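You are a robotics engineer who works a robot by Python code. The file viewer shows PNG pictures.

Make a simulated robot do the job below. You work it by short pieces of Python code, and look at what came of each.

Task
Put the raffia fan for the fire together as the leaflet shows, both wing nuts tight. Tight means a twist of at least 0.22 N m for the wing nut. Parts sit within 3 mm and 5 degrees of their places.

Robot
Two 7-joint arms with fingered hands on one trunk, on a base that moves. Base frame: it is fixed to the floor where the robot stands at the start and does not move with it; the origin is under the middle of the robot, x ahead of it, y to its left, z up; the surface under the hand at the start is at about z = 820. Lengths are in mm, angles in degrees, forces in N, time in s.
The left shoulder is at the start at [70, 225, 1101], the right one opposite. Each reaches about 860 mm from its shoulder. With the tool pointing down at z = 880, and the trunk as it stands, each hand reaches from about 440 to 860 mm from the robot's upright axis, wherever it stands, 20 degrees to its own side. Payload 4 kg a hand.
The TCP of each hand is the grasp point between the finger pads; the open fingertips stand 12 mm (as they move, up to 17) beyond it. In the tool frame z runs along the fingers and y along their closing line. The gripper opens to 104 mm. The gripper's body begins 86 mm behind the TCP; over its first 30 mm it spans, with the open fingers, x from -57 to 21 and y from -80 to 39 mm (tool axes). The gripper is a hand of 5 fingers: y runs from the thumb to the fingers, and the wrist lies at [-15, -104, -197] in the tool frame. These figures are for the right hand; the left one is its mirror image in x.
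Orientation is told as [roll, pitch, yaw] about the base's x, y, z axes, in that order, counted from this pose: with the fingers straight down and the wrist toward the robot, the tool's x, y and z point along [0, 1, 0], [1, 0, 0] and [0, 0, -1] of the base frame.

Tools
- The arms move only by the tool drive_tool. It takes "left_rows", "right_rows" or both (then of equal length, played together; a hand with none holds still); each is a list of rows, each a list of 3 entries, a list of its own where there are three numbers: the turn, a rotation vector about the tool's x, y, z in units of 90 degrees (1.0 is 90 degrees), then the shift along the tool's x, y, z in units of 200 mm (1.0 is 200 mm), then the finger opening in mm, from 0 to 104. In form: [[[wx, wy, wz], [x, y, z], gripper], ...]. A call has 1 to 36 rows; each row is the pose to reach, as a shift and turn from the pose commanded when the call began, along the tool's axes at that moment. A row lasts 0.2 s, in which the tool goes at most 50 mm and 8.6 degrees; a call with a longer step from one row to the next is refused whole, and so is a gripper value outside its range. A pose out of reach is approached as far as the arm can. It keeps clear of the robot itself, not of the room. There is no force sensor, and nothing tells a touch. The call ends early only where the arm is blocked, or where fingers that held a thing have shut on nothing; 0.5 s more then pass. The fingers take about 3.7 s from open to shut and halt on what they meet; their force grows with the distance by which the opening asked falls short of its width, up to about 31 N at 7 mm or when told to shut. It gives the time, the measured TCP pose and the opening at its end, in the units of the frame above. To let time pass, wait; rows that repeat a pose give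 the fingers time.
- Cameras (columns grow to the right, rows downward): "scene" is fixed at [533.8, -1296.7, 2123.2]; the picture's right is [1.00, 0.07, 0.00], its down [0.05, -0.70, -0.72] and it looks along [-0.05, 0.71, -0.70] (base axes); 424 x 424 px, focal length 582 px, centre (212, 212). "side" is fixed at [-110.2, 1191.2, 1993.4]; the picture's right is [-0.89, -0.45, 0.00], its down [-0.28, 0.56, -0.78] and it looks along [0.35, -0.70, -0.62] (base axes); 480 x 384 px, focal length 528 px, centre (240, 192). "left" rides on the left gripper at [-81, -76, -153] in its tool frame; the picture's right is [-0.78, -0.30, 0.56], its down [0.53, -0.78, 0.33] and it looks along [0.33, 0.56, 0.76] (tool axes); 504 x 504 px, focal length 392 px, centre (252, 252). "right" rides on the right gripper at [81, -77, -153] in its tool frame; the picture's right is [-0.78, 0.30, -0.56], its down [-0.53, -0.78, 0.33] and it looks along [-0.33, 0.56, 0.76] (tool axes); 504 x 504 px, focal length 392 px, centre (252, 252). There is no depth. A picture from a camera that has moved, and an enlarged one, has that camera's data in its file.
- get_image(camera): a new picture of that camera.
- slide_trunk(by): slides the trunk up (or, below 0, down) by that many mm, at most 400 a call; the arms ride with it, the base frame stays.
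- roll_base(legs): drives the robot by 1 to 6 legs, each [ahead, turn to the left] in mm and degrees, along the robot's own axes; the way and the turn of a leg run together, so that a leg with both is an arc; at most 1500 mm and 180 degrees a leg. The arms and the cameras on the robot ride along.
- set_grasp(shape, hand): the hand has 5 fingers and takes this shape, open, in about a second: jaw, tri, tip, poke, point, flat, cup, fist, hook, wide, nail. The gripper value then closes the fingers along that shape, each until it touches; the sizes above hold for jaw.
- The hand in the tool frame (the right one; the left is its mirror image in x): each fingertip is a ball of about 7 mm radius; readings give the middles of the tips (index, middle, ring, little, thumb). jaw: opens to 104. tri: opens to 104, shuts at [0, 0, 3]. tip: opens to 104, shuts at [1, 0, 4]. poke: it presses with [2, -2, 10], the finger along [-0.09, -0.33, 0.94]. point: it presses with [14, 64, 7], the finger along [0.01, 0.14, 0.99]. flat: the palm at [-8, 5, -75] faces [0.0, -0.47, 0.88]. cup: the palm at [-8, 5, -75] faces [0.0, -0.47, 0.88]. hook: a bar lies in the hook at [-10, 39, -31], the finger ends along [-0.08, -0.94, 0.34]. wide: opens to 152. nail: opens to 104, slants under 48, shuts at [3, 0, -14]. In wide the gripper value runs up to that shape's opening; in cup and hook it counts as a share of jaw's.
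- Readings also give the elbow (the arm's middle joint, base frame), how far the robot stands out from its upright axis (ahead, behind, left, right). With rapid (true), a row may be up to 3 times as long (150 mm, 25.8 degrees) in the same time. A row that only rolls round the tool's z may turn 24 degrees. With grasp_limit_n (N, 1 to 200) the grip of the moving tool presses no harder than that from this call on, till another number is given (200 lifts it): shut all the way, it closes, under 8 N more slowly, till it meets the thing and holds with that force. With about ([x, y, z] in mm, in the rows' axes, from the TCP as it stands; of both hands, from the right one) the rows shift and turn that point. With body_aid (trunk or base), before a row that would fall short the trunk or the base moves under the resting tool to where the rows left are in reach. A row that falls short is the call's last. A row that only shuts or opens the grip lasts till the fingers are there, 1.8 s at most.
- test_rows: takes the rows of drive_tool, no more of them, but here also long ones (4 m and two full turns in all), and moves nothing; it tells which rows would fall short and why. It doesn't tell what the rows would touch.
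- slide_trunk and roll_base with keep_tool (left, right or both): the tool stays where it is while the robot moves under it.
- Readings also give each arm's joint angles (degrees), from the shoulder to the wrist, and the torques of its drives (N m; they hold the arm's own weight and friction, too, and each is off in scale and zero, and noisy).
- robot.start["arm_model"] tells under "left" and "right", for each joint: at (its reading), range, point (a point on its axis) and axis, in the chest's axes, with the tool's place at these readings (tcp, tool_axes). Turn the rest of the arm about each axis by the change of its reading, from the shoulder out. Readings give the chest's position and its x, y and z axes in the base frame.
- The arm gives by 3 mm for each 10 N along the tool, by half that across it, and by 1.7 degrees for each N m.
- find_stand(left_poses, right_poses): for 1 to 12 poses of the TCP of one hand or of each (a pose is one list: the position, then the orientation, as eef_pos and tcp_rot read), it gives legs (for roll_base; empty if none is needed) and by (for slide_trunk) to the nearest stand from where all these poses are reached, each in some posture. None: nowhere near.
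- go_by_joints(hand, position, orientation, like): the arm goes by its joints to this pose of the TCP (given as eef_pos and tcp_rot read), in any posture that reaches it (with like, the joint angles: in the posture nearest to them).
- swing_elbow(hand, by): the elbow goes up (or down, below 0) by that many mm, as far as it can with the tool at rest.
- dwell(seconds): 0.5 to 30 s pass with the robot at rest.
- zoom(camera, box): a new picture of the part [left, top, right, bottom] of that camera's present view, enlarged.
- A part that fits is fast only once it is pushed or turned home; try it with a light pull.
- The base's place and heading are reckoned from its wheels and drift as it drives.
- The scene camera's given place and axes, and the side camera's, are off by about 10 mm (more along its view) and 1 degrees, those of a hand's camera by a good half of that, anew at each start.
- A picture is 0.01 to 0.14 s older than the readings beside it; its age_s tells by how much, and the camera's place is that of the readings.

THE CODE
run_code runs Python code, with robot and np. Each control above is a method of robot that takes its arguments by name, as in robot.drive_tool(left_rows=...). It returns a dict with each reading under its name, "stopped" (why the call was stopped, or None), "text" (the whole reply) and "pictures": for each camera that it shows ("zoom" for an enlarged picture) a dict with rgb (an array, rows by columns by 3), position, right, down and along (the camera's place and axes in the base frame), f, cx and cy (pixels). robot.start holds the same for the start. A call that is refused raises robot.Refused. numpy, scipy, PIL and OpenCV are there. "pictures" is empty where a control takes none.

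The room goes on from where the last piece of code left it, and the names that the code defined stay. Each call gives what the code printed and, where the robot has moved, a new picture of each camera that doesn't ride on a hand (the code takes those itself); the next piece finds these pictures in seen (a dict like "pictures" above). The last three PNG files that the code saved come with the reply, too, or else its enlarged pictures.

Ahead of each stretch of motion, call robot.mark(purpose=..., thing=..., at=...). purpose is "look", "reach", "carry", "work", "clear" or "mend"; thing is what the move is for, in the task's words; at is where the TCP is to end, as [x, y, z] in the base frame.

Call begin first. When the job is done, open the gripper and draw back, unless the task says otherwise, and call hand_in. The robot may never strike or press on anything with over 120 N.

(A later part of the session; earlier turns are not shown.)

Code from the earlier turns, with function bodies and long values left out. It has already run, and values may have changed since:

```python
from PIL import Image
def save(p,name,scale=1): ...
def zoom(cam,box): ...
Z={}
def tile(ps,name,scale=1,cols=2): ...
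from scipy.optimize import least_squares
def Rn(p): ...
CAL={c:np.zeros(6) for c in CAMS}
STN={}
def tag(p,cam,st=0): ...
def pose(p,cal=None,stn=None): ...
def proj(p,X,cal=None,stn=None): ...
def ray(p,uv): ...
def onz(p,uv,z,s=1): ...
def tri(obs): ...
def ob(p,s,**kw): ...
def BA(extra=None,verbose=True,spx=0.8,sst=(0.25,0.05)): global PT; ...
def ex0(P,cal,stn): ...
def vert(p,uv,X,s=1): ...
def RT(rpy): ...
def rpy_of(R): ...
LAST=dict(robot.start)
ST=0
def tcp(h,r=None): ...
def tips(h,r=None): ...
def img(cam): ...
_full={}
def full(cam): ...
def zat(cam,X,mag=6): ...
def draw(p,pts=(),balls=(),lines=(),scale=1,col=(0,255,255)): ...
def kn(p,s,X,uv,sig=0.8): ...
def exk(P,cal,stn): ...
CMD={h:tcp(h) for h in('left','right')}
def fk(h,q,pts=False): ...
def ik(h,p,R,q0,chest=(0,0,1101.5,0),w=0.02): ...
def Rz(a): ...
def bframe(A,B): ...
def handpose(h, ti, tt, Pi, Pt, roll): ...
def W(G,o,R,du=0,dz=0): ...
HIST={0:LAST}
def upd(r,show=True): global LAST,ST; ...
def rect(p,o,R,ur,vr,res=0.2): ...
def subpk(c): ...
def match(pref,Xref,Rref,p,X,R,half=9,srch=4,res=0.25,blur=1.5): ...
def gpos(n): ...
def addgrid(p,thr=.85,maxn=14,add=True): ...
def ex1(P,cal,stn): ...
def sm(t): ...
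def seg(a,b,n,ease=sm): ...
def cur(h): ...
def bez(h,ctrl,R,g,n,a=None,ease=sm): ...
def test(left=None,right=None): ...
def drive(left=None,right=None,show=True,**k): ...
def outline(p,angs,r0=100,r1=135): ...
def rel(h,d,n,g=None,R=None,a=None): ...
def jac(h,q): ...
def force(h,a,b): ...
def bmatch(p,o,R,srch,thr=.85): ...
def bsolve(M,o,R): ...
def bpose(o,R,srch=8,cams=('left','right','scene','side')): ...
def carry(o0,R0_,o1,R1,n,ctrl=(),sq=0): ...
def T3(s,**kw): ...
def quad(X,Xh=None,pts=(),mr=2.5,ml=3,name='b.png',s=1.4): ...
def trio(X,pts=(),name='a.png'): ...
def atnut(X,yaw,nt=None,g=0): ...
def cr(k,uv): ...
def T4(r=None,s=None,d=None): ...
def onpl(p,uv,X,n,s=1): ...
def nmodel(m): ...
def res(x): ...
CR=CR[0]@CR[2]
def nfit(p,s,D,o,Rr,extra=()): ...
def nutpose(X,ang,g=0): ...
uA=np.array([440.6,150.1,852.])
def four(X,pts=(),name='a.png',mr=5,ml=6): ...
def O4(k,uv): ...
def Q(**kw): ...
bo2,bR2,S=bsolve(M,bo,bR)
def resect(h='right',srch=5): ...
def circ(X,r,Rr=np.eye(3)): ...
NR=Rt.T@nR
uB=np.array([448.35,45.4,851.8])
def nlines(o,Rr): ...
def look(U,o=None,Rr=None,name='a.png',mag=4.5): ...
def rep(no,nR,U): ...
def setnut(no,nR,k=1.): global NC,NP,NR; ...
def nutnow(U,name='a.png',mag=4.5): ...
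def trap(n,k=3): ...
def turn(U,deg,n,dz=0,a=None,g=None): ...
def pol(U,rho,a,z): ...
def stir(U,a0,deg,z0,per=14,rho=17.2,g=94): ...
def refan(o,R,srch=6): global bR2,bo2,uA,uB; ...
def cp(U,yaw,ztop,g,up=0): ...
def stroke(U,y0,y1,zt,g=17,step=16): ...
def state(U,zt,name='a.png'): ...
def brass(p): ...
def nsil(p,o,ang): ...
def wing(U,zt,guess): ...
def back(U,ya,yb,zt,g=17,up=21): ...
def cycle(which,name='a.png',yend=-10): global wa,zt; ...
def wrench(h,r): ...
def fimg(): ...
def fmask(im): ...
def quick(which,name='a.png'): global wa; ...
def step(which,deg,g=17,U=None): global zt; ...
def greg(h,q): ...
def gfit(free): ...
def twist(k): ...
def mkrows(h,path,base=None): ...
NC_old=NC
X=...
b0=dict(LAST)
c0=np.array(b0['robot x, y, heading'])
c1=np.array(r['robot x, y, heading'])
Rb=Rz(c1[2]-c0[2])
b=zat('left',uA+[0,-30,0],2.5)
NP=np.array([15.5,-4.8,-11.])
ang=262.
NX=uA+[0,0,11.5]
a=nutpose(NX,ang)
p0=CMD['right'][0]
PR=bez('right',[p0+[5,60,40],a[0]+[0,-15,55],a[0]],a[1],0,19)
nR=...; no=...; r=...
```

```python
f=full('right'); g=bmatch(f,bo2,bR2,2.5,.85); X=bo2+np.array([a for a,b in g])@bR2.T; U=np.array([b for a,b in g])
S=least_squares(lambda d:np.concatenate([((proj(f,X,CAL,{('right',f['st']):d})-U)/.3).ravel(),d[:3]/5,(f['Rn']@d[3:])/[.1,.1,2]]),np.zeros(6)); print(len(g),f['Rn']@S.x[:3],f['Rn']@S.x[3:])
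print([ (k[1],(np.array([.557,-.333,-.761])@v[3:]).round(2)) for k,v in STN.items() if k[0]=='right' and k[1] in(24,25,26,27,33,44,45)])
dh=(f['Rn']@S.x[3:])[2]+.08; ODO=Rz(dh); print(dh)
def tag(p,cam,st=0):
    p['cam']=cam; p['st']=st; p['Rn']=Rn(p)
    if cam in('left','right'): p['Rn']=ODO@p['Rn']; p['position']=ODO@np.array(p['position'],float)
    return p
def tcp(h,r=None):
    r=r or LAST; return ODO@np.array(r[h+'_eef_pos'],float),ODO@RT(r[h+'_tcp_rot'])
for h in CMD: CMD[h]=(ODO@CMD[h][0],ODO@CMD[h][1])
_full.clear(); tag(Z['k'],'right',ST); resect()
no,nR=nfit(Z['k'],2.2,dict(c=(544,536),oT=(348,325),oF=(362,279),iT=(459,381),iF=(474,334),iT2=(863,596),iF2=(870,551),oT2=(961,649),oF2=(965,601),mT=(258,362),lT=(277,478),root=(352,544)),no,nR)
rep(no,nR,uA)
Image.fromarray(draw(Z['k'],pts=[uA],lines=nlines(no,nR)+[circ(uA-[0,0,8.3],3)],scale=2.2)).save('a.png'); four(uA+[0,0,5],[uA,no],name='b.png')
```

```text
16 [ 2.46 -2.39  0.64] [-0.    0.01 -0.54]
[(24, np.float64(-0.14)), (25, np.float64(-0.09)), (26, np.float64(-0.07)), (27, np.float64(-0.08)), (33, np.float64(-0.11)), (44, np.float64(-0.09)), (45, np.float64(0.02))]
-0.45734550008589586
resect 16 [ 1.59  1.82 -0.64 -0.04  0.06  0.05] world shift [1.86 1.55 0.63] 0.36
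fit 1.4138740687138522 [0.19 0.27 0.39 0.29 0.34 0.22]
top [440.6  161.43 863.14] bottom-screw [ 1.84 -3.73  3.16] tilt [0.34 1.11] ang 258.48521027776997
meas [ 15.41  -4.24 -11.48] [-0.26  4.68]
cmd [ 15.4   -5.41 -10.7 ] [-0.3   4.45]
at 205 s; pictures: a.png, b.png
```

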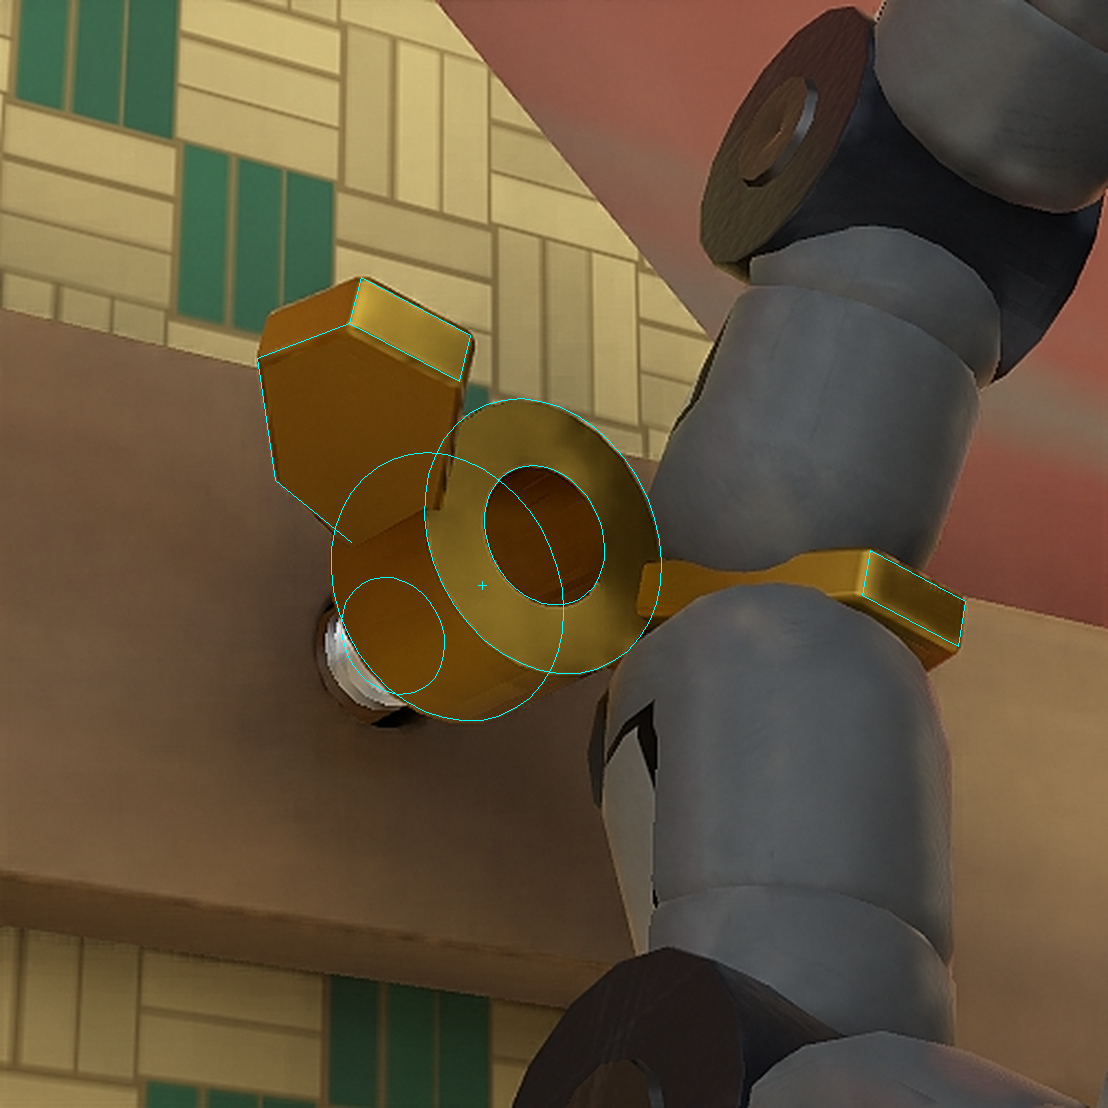

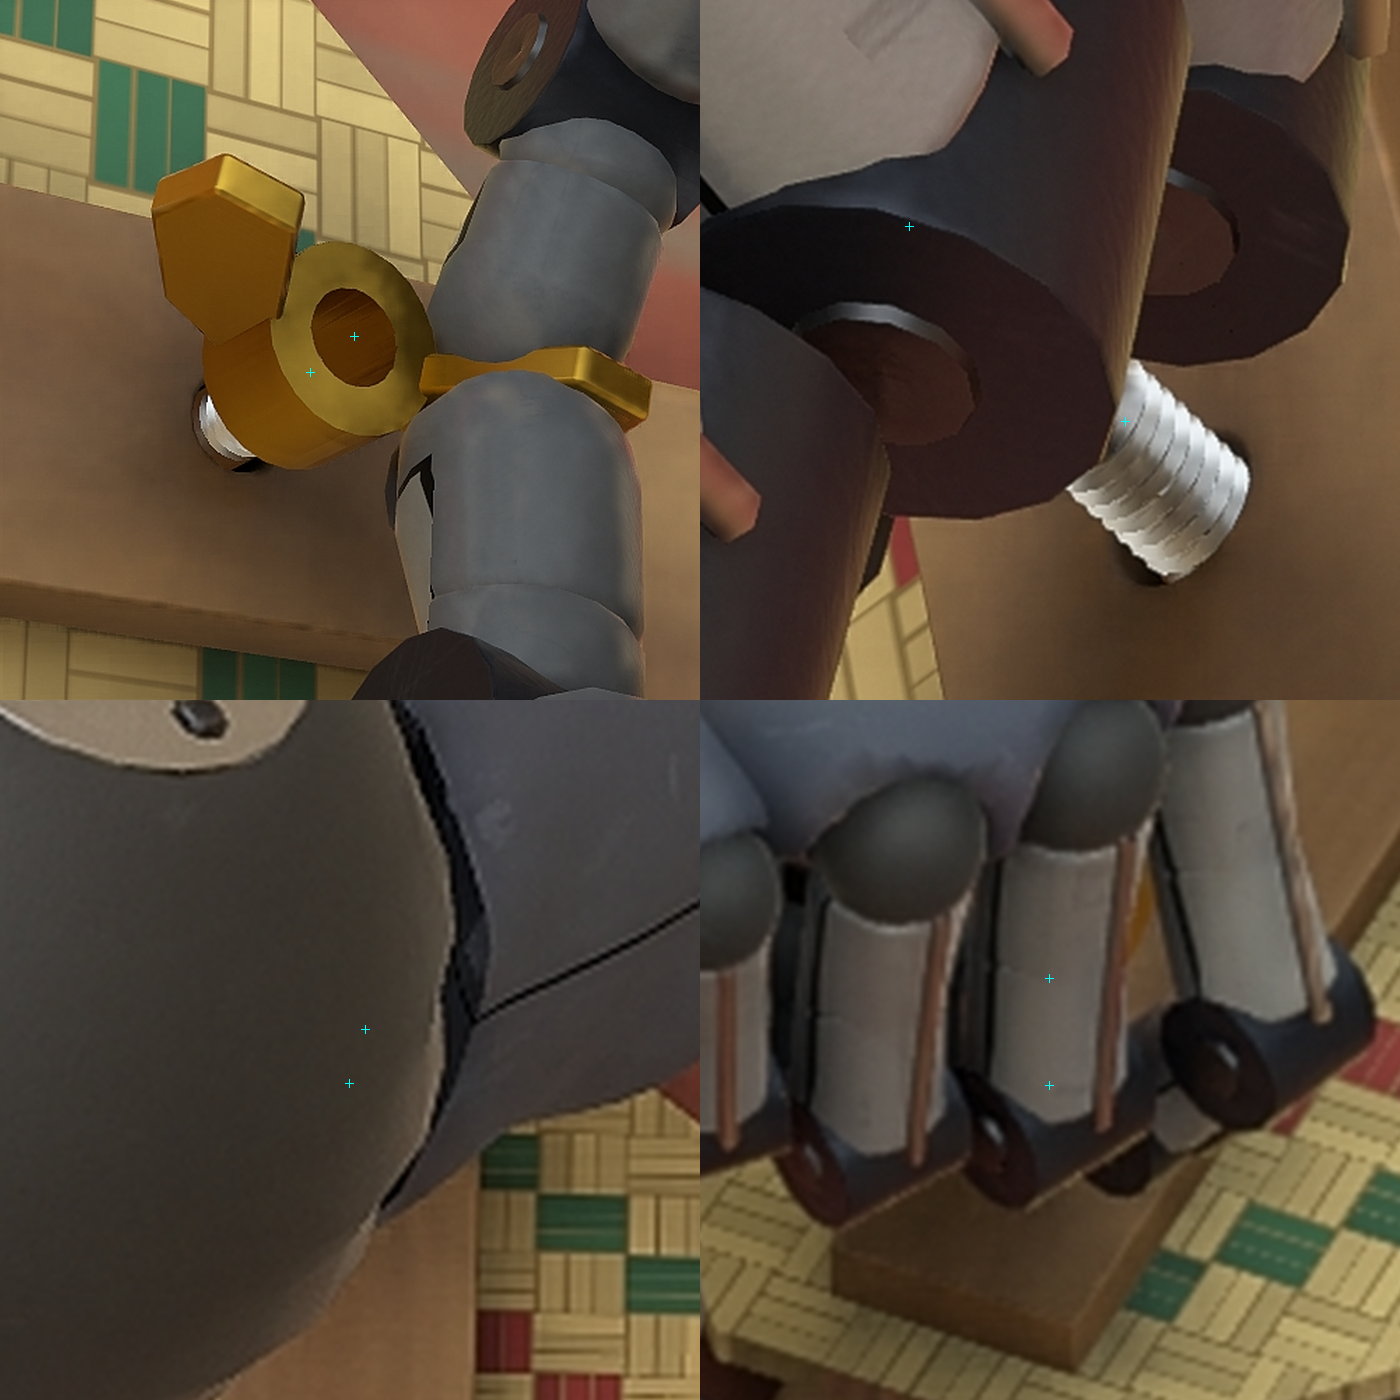

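```python
setnut(no,nR,.7); e=uA-(no-8*nR[:,2])
PR=rel('right',[e[0]*.8,e[1]*.9,e[2]+1.8],4)
robot.mark(purpose='carry',thing='wing nut',at=list(map(float,PR[-1][0]-[0,0,6])))
r=drive(right=PR); no,nR=nutnow(uA)
```

```text
t 205.4 stopped None chest [0.2, 0.9, 1214.2] ST 62
left [431.1, 305.0, 842.3] [0.3, -0.2, -79.9] gap 0.3 err [ 1.57 -0.51  5.8 ] [-0.15 -0.33  0.1 ] q [ 73.  52. -97.  90. 117. -52. -72.]
right [437.6, 185.3, 850.8] [0.8, -4.6, 164.4] gap 0.0 err [ 1.79  0.65 -0.5 ] [ 0.1   0.1  -0.23] q [  70.   -1.  -86.   50.  112.  -89. -102.]
resect 15 [ 1.49  1.81  1.03 -0.07  0.06  0.03] world shift [ 1.01  2.27 -0.62] 0.39
top [440.17 164.26 863.01] bottom-screw [ 1.41 -0.9   3.03] tilt [0.31 1.07] ang 258.46876953467427
meas [ 16.73  -4.91 -12.41] [-0.32  4.59]
cmd [ 15.65  -6.46 -12.01] [-0.25  4.47]
at 205 s; pictures: scene, side, a.png
```

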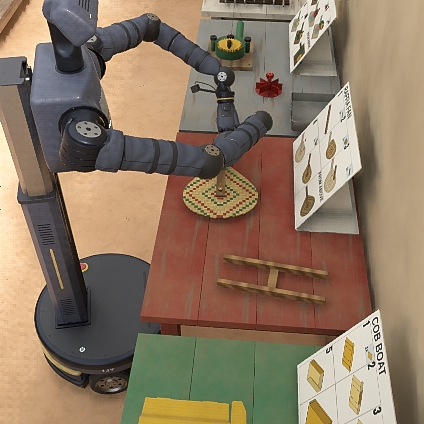

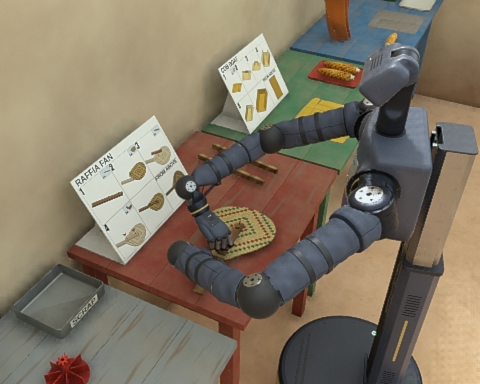

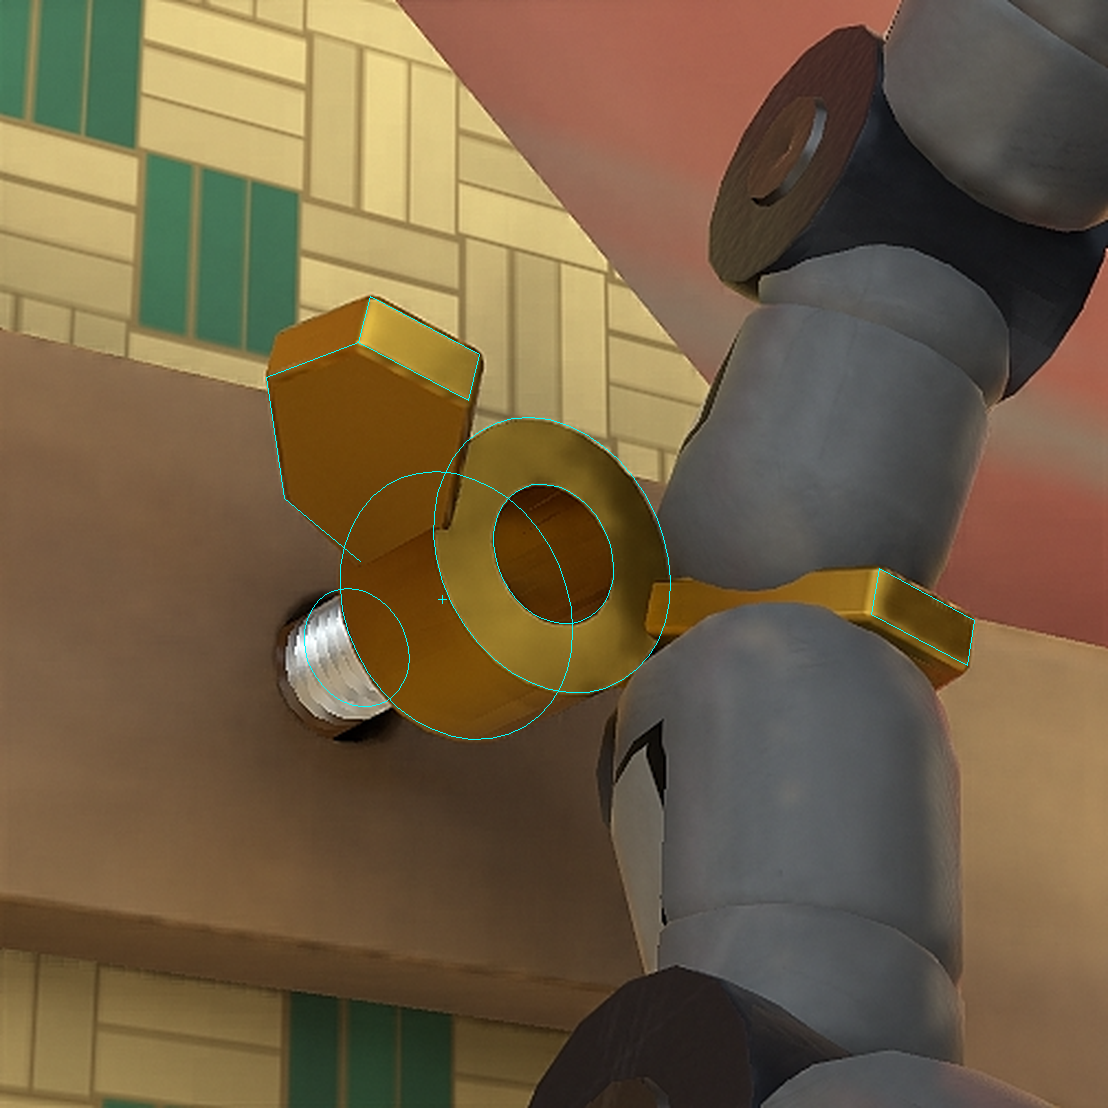

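```python
import inspect
e=uA-(no-8*nR[:,2]); print(e)
P=rel('right',[e[0],e[1],-1.2],2); P+=rel('right',[0,0,e[2]+1.2-.6],2,a=P[-1])
robot.mark(purpose='carry',thing='wing nut',at=list(map(float,P[-1][0])))
r0=LAST; r=drive(right=P); print(force('right',r0,r))
no,nR=nutnow(uA)
four(no,[uA],name='b.png')
```

```text
[-1.41  0.9  -3.03]
t 206.8 stopped None chest [0.3, 0.8, 1214.2] ST 63
left [431.2, 304.8, 842.2] [0.3, -0.2, -79.9] gap 0.3 err [ 1.67 -0.71  5.7 ] [-0.15 -0.33  0.1 ] q [ 73.  52. -97.  90. 117. -52. -72.]
right [435.0, 185.3, 848.3] [0.8, -4.6, 164.4] gap 0.0 err [ 0.61 -0.23  0.63] [ 0.1   0.1  -0.23] q [  69.   -1.  -86.   50.  112.  -88. -102.]
[-0.19 -0.32  1.55]
resect 15 [ 0.96  1.31 -1.48 -0.01  0.05  0.11] world shift [1.85 0.47 1.09] 0.36
top [437.84 165.16 860.09] bottom-screw [-0.9  -0.01  0.11] tilt [0.21 1.15] ang 258.41466779958284
meas [ 15.8   -4.97 -12.01] [-0.37  4.71]
cmd [ 15.91  -5.53 -12.65] [-0.3   4.59]
at 207 s; pictures: scene, side, a.png, b.png
```

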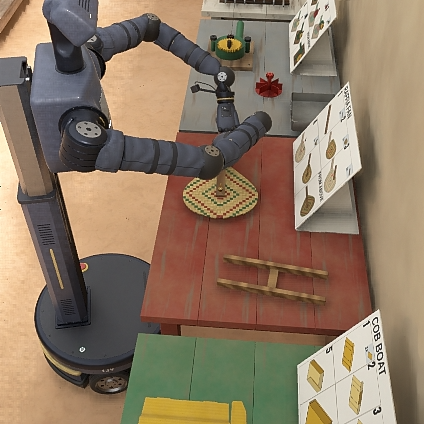

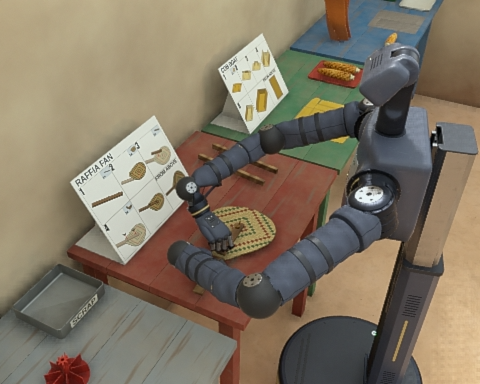

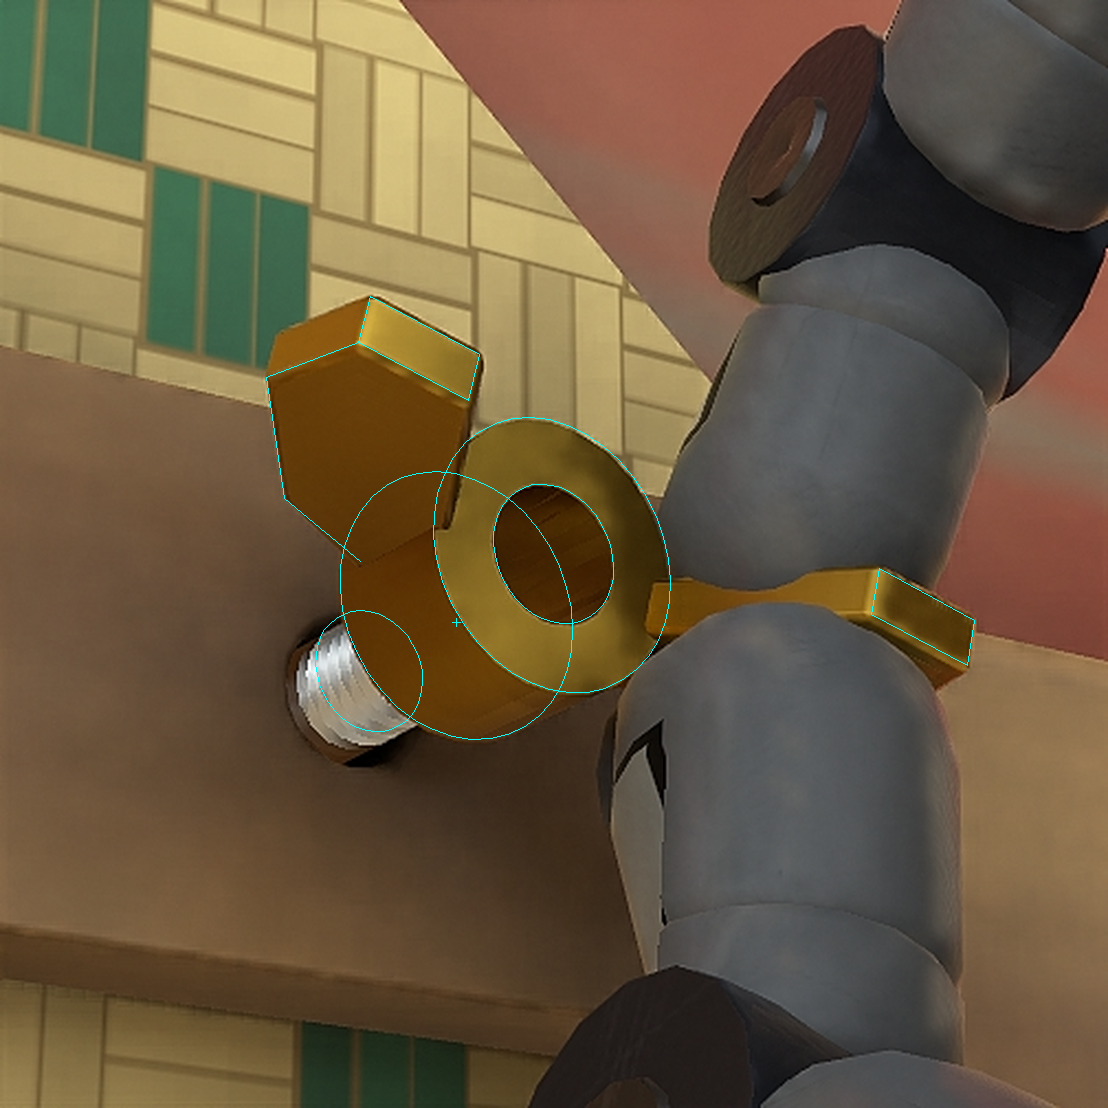

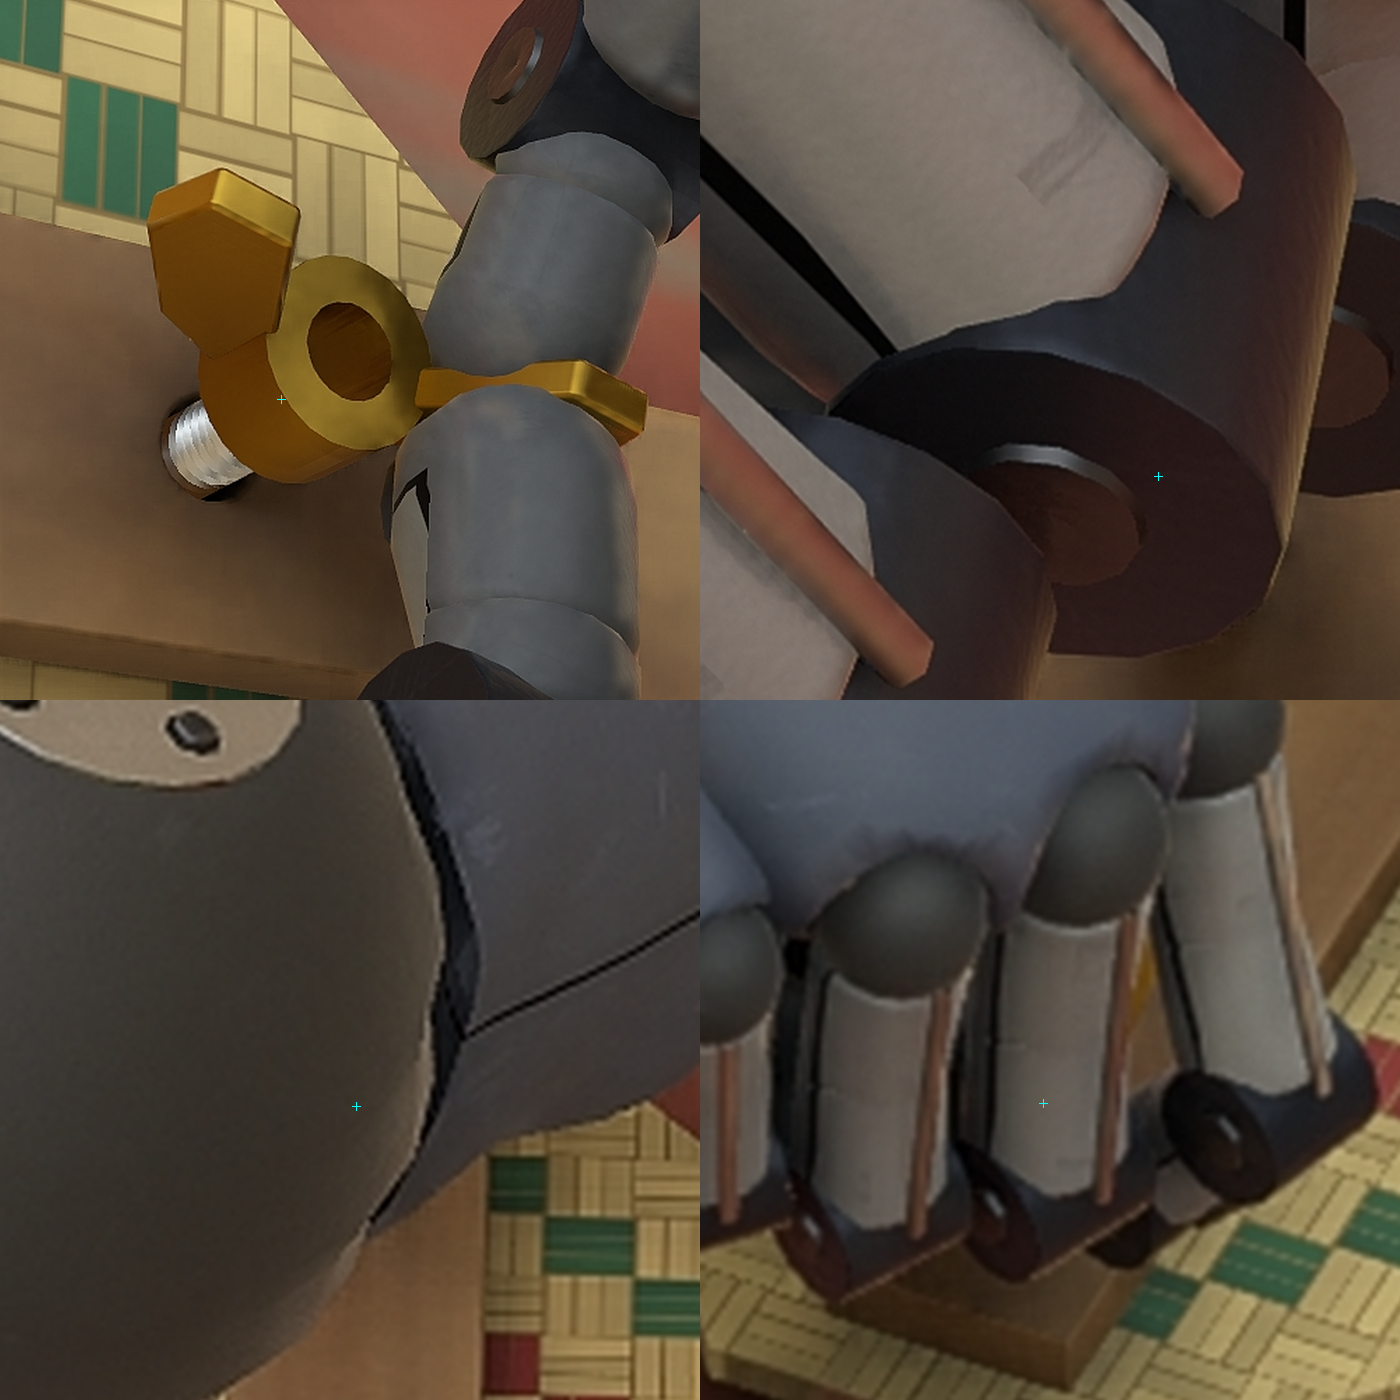

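```python
p=zat('right',uA-[0,0,4],6)
L=[circ(uA-[0,0,d],3) for d in (0,4,8.5)]+[circ(uA-[0,0,8.5],3.9)]+nlines(no,nR)
Image.fromarray(draw(p,pts=[uA,no-8*nR[:,2]],lines=L,scale=2.6)).save('a.png')
print(proj(p,np.array([uA,uA+[1,0,0],uA+[0,1,0],uA+[0,0,1]]),CAL,STN)*2.6)
for i in range(3):
    resect(); o,Rc=pose(full('right')); print(o+Rc@NC[0])
```

```text
[[725.02 617.15]
 [723.65 648.92]
 [753.52 624.45]
 [742.79 607.32]]
resect 15 [ 0.96  1.31 -1.48 -0.01  0.05  0.11] world shift [1.85 0.47 1.09] 0.36
[437.84 165.16 860.09]
resect 15 [ 0.96  1.31 -1.48 -0.01  0.05  0.11] world shift [1.85 0.47 1.09] 0.36
[437.84 165.16 860.09]
resect 15 [ 0.96  1.31 -1.48 -0.01  0.05  0.11] world shift [1.85 0.47 1.09] 0.36
[437.84 165.16 860.09]
at 207 s; pictures: a.png
```

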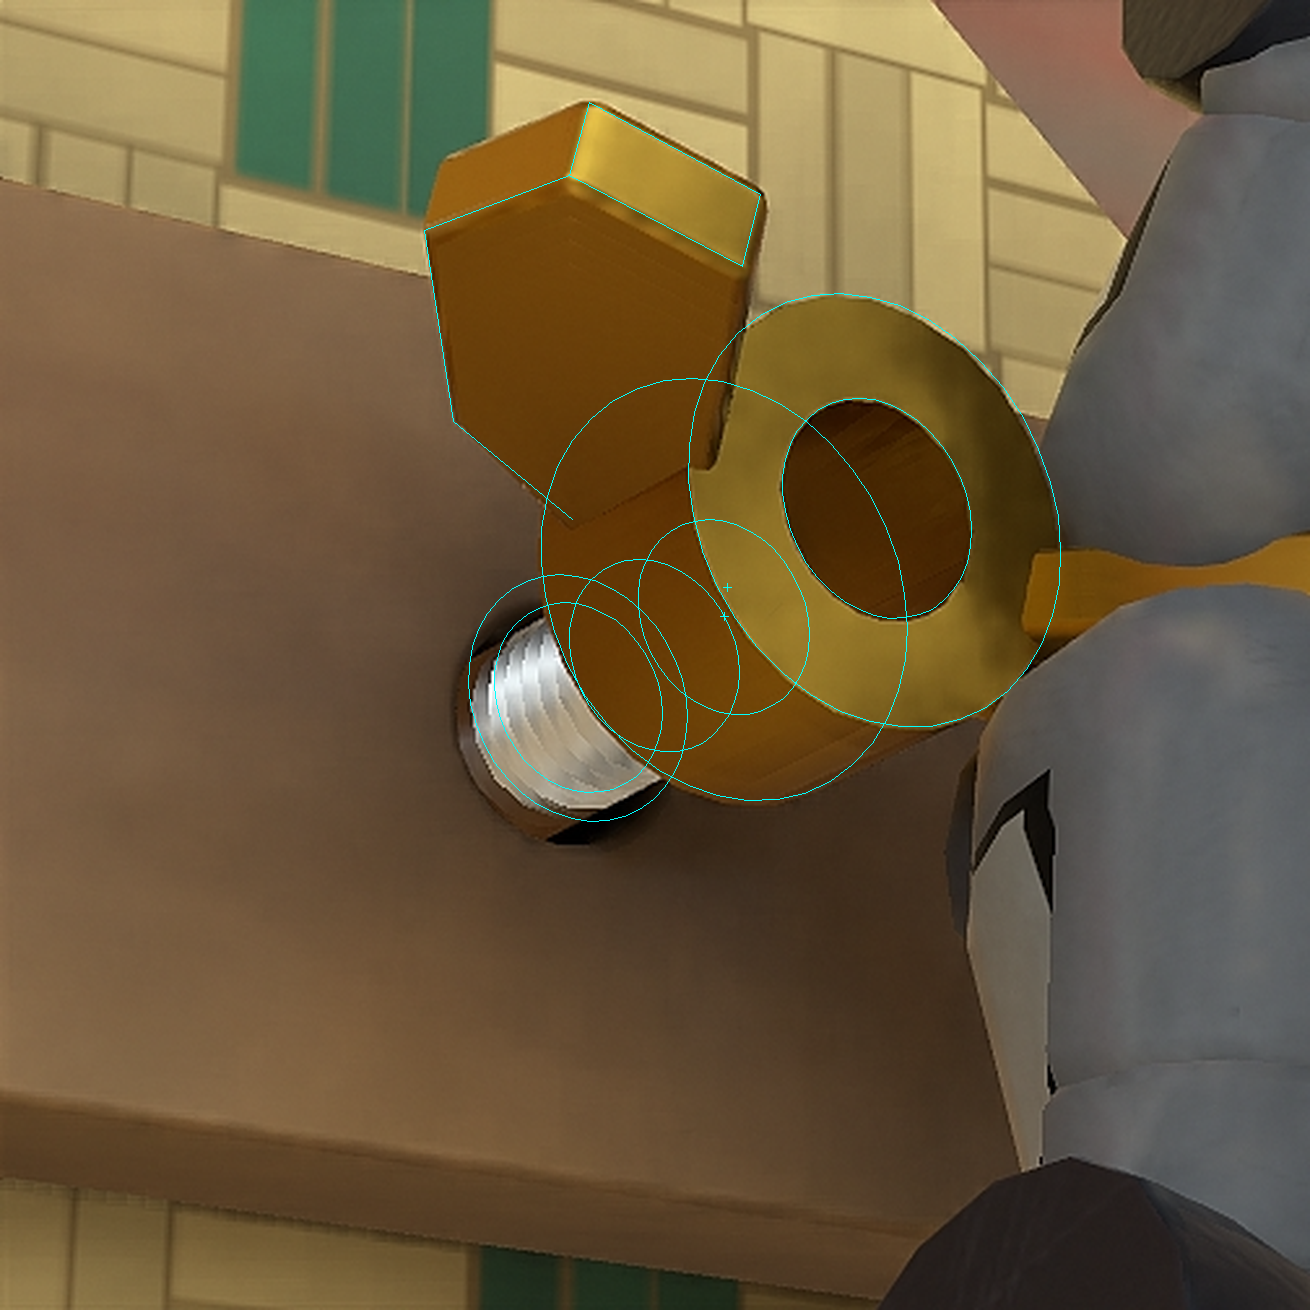

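```python
cands={}
def scan(n,v,d=0):
    if isinstance(v,dict) and 'st' in v and 'rgb' in v:
        if v['st']>=58 and v.get('cam') in('right',None): cands[id(v)]=(n,v)
    elif d<2 and isinstance(v,dict):
        for k,w in list(v.items()): scan(f'{n}[{k!r}]',w,d+1)
    elif d<2 and isinstance(v,(list,tuple)) and len(v)<50:
        for k,w in enumerate(v): scan(f'{n}[{k}]',w,d+1)
for n,v in list(globals().items()):
    if n not in('cands','__builtins__'): scan(n,v)
for n,v in cands.values(): print(n,v['st'],v.get('cam'),round(v['f']))
for k in(60,61,62,63): print(k,HIST[k]['right_eef_pos'],HIST[k]['right_tcp_rot'],HIST[k]['chest position'],STN.get(('right',k)))
```

```text
p 63 right 2353
Z['r'] 63 right 1961
Z['nh'] 59 right 1961
Z['k'] 63 right 1765
_full[('right', 61)] 61 right 392
_full[('right', 62)] 62 right 392
_full[('right', 63)] 63 right 392
60 [407.7, -216.2, 854.5] [0.0, -0.2, 83.7] [-0.2, 0.5, 1213.8] None
61 [438.4, 181.0, 851.8] [0.9, -4.7, 164.4] [0.3, 0.9, 1214.2] [ 1.59  1.82 -0.64 -0.04  0.06  0.05]
62 [437.6, 185.3, 850.8] [0.8, -4.6, 164.4] [0.2, 0.9, 1214.2] [ 1.49  1.81  1.03 -0.07  0.06  0.03]
63 [435.0, 185.3, 848.3] [0.8, -4.6, 164.4] [0.3, 0.8, 1214.2] [ 0.96  1.31 -1.48 -0.01  0.05  0.11]
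at 207 s; pictures: none, as the robot has not moved
```

```python
ims=[]
for k in(61,62,63):
    f=_full[('right',k)]; L=[circ(uA-[0,0,d],3) for d in (0,)]+[circ(uA-[0,0,8.5],3.9)]
    im=draw(f,lines=L,scale=8); c=(proj(f,np.array([uA-[0,0,4]]),CAL,STN)[0]*8).astype(int)
    ims.append(im[c[1]-300:c[1]+300,c[0]-300:c[0]+300])
Image.fromarray(np.hstack(ims)).save('a.png')
```

```text
at 207 s; pictures: a.png
```

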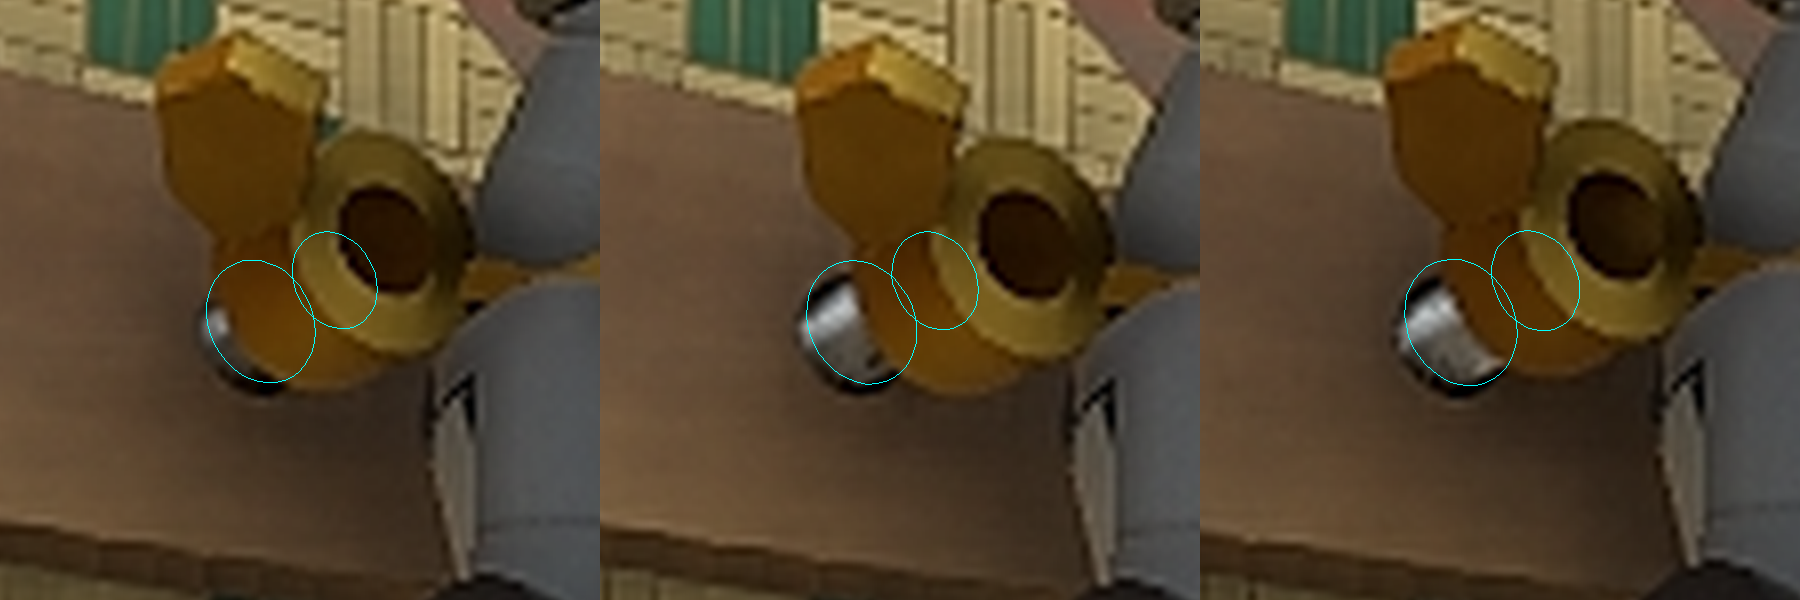

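```python
uA=uA+[.45,-.05,0]
P=rel('right',[1.25,0,0],1); P+=rel('right',[0,0,-1.5],2,a=P[-1])
robot.mark(purpose='carry',thing='wing nut',at=list(map(float,P[-1][0])))
r0=LAST; r=drive(right=P); print(force('right',r0,r))
no,nR=nutnow(uA,mag=6)
```

```text
t 207.7 stopped None chest [0.3, 0.8, 1214.2] ST 64
left [431.2, 304.8, 842.2] [0.3, -0.2, -79.9] gap 0.3 err [ 1.67 -0.71  5.7 ] [-0.15 -0.33  0.1 ] q [ 73.  52. -97.  90. 117. -52. -72.]
right [436.2, 185.9, 847.5] [0.8, -4.6, 164.4] gap 0.0 err [0.56 0.36 1.33] [ 0.1   0.1  -0.23] q [  69.   -2.  -86.   49.  112.  -88. -103.]
[ 0.35  0.43 -1.86]
resect 15 [ 1.65  1.44  0.21 -0.03  0.07  0.05] world shift [1.1  1.89 0.21] 0.34
top [439.05 165.26 858.24] bottom-screw [-0.14  0.15 -1.74] tilt [0.25 1.1 ] ang 258.4343686794758
meas [ 16.25  -5.19 -10.96] [-0.33  4.66]
cmd [ 15.81  -5.49 -12.29] [-0.26  4.54]
at 208 s; pictures: scene, side, a.png
```

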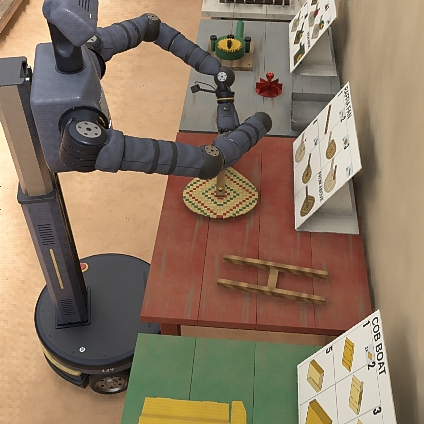

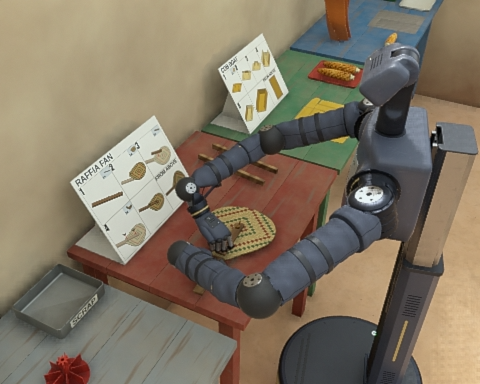

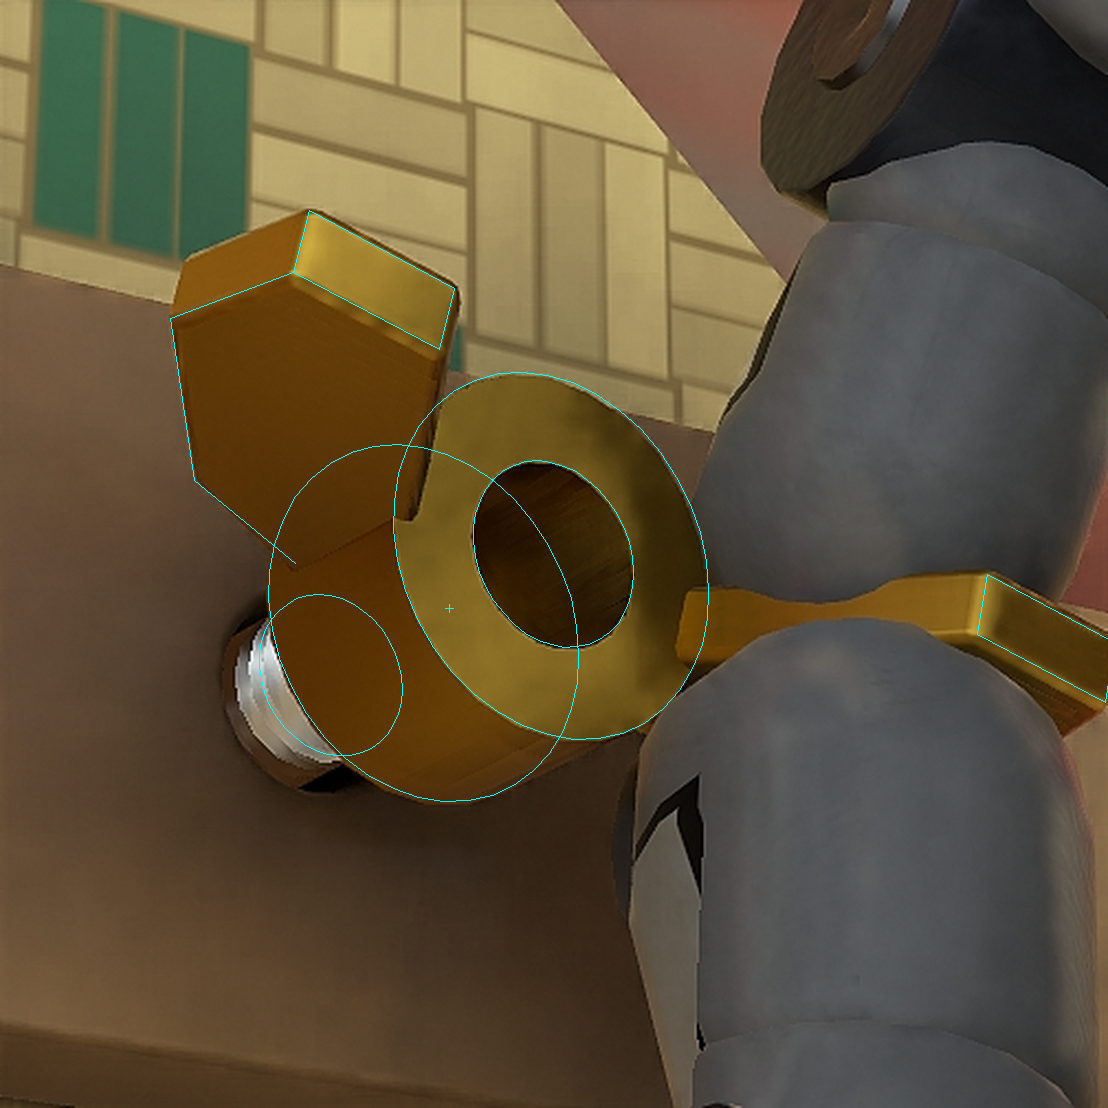

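```python
P=rel('right',[.1,-.1,-3.3],3)
robot.mark(purpose='carry',thing='wing nut',at=list(map(float,P[-1][0])))
r0=LAST; r=drive(right=P); print(force('right',r0,r))
no,nR=nutnow(uA,mag=6)
test(right=turn(uA,-160,22,dz=-.2))
```

```text
t 208.4 stopped None chest [0.1, 0.5, 1214.0] ST 65
left [431.1, 304.8, 842.1] [0.3, -0.1, -79.9] gap 0.3 err [ 1.57 -0.71  5.6 ] [-0.05 -0.31  0.1 ] q [ 73.  52. -97.  90. 117. -52. -72.]
right [436.6, 185.7, 844.9] [0.8, -4.6, 164.4] gap 0.0 err [0.86 0.26 2.03] [ 0.1   0.1  -0.23] q [  70.   -2.  -88.   49.  114.  -88. -103.]
[-0.03  0.36 -2.4 ]
resect 15 [ 2.33  1.89 -0.56 -0.07  0.08  0.06] world shift [1.86 2.22 0.97] 0.45
top [439.24 164.95 856.11] bottom-screw [ 0.04 -0.15 -3.87] tilt [0.27 1.03] ang 258.44171009131486
meas [ 16.43  -4.98 -11.42] [-0.27  4.62]
cmd [ 16.01  -5.54 -13.47] [-0.2  4.5]
every row is in reach
at 208 s; pictures: scene, side, a.png
```

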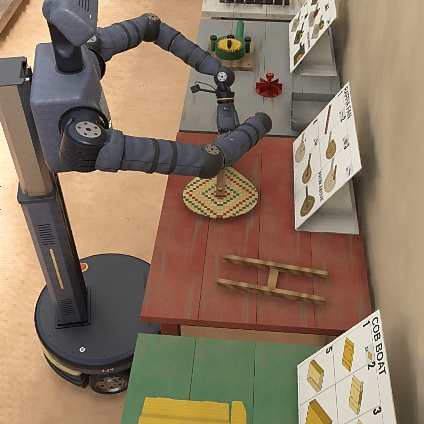

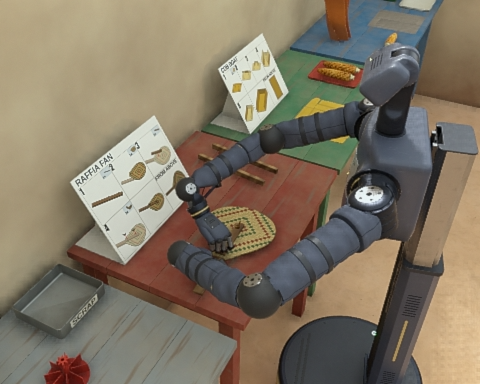

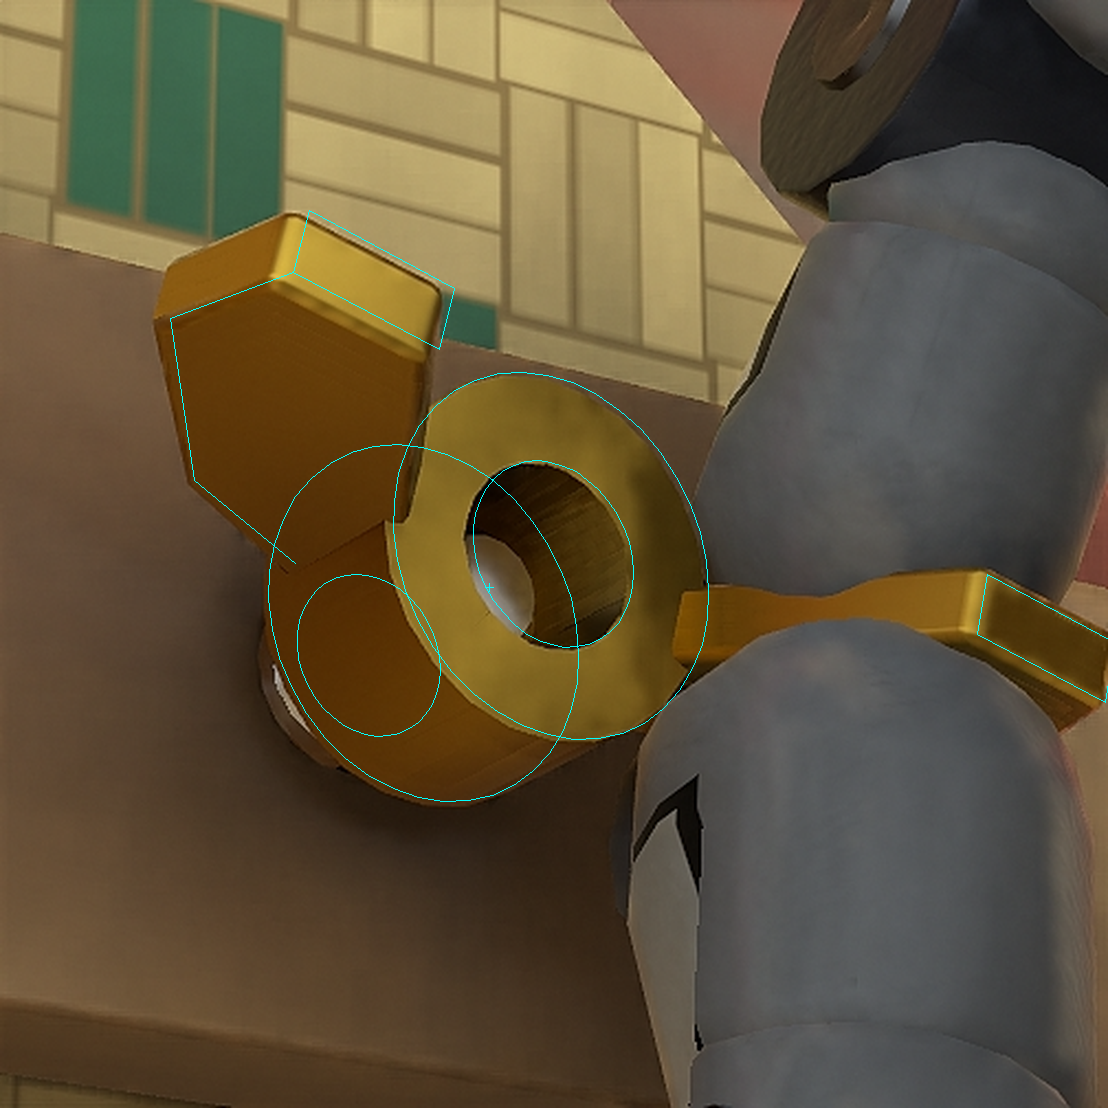

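```python
print(ODO)
for (h,k),d in sorted(STN.items()):
    if h=='right' and (h,k) in _full and k>=28:
        f=_full[(h,k)]; o1,R1=pose(f); s=STN.pop((h,k)); o0,R0=pose(f); STN[(h,k)]=s
        X=np.array([0,0,180.]) if False else NC[0]
        print(k,np.round(HIST[k]['right_eef_pos']),round(HIST[k]['right_tcp_rot'][2]),'shift at nut',o1+R1@X-o0-R0@X)
```

```text
[[ 1.    0.01  0.  ]
 [-0.01  1.   -0.  ]
 [-0.    0.    1.  ]]
61 [438. 181. 852.] 164 shift at nut [1.97 1.72 0.68]
62 [438. 185. 851.] 164 shift at nut [ 1.21  2.47 -0.59]
63 [435. 185. 848.] 164 shift at nut [1.87 0.56 1.13]
64 [436. 186. 848.] 164 shift at nut [1.17 2.07 0.29]
65 [437. 186. 845.] 164 shift at nut [2.04 2.44 1.02]
at 208 s; pictures: none, as the robot has not moved
```

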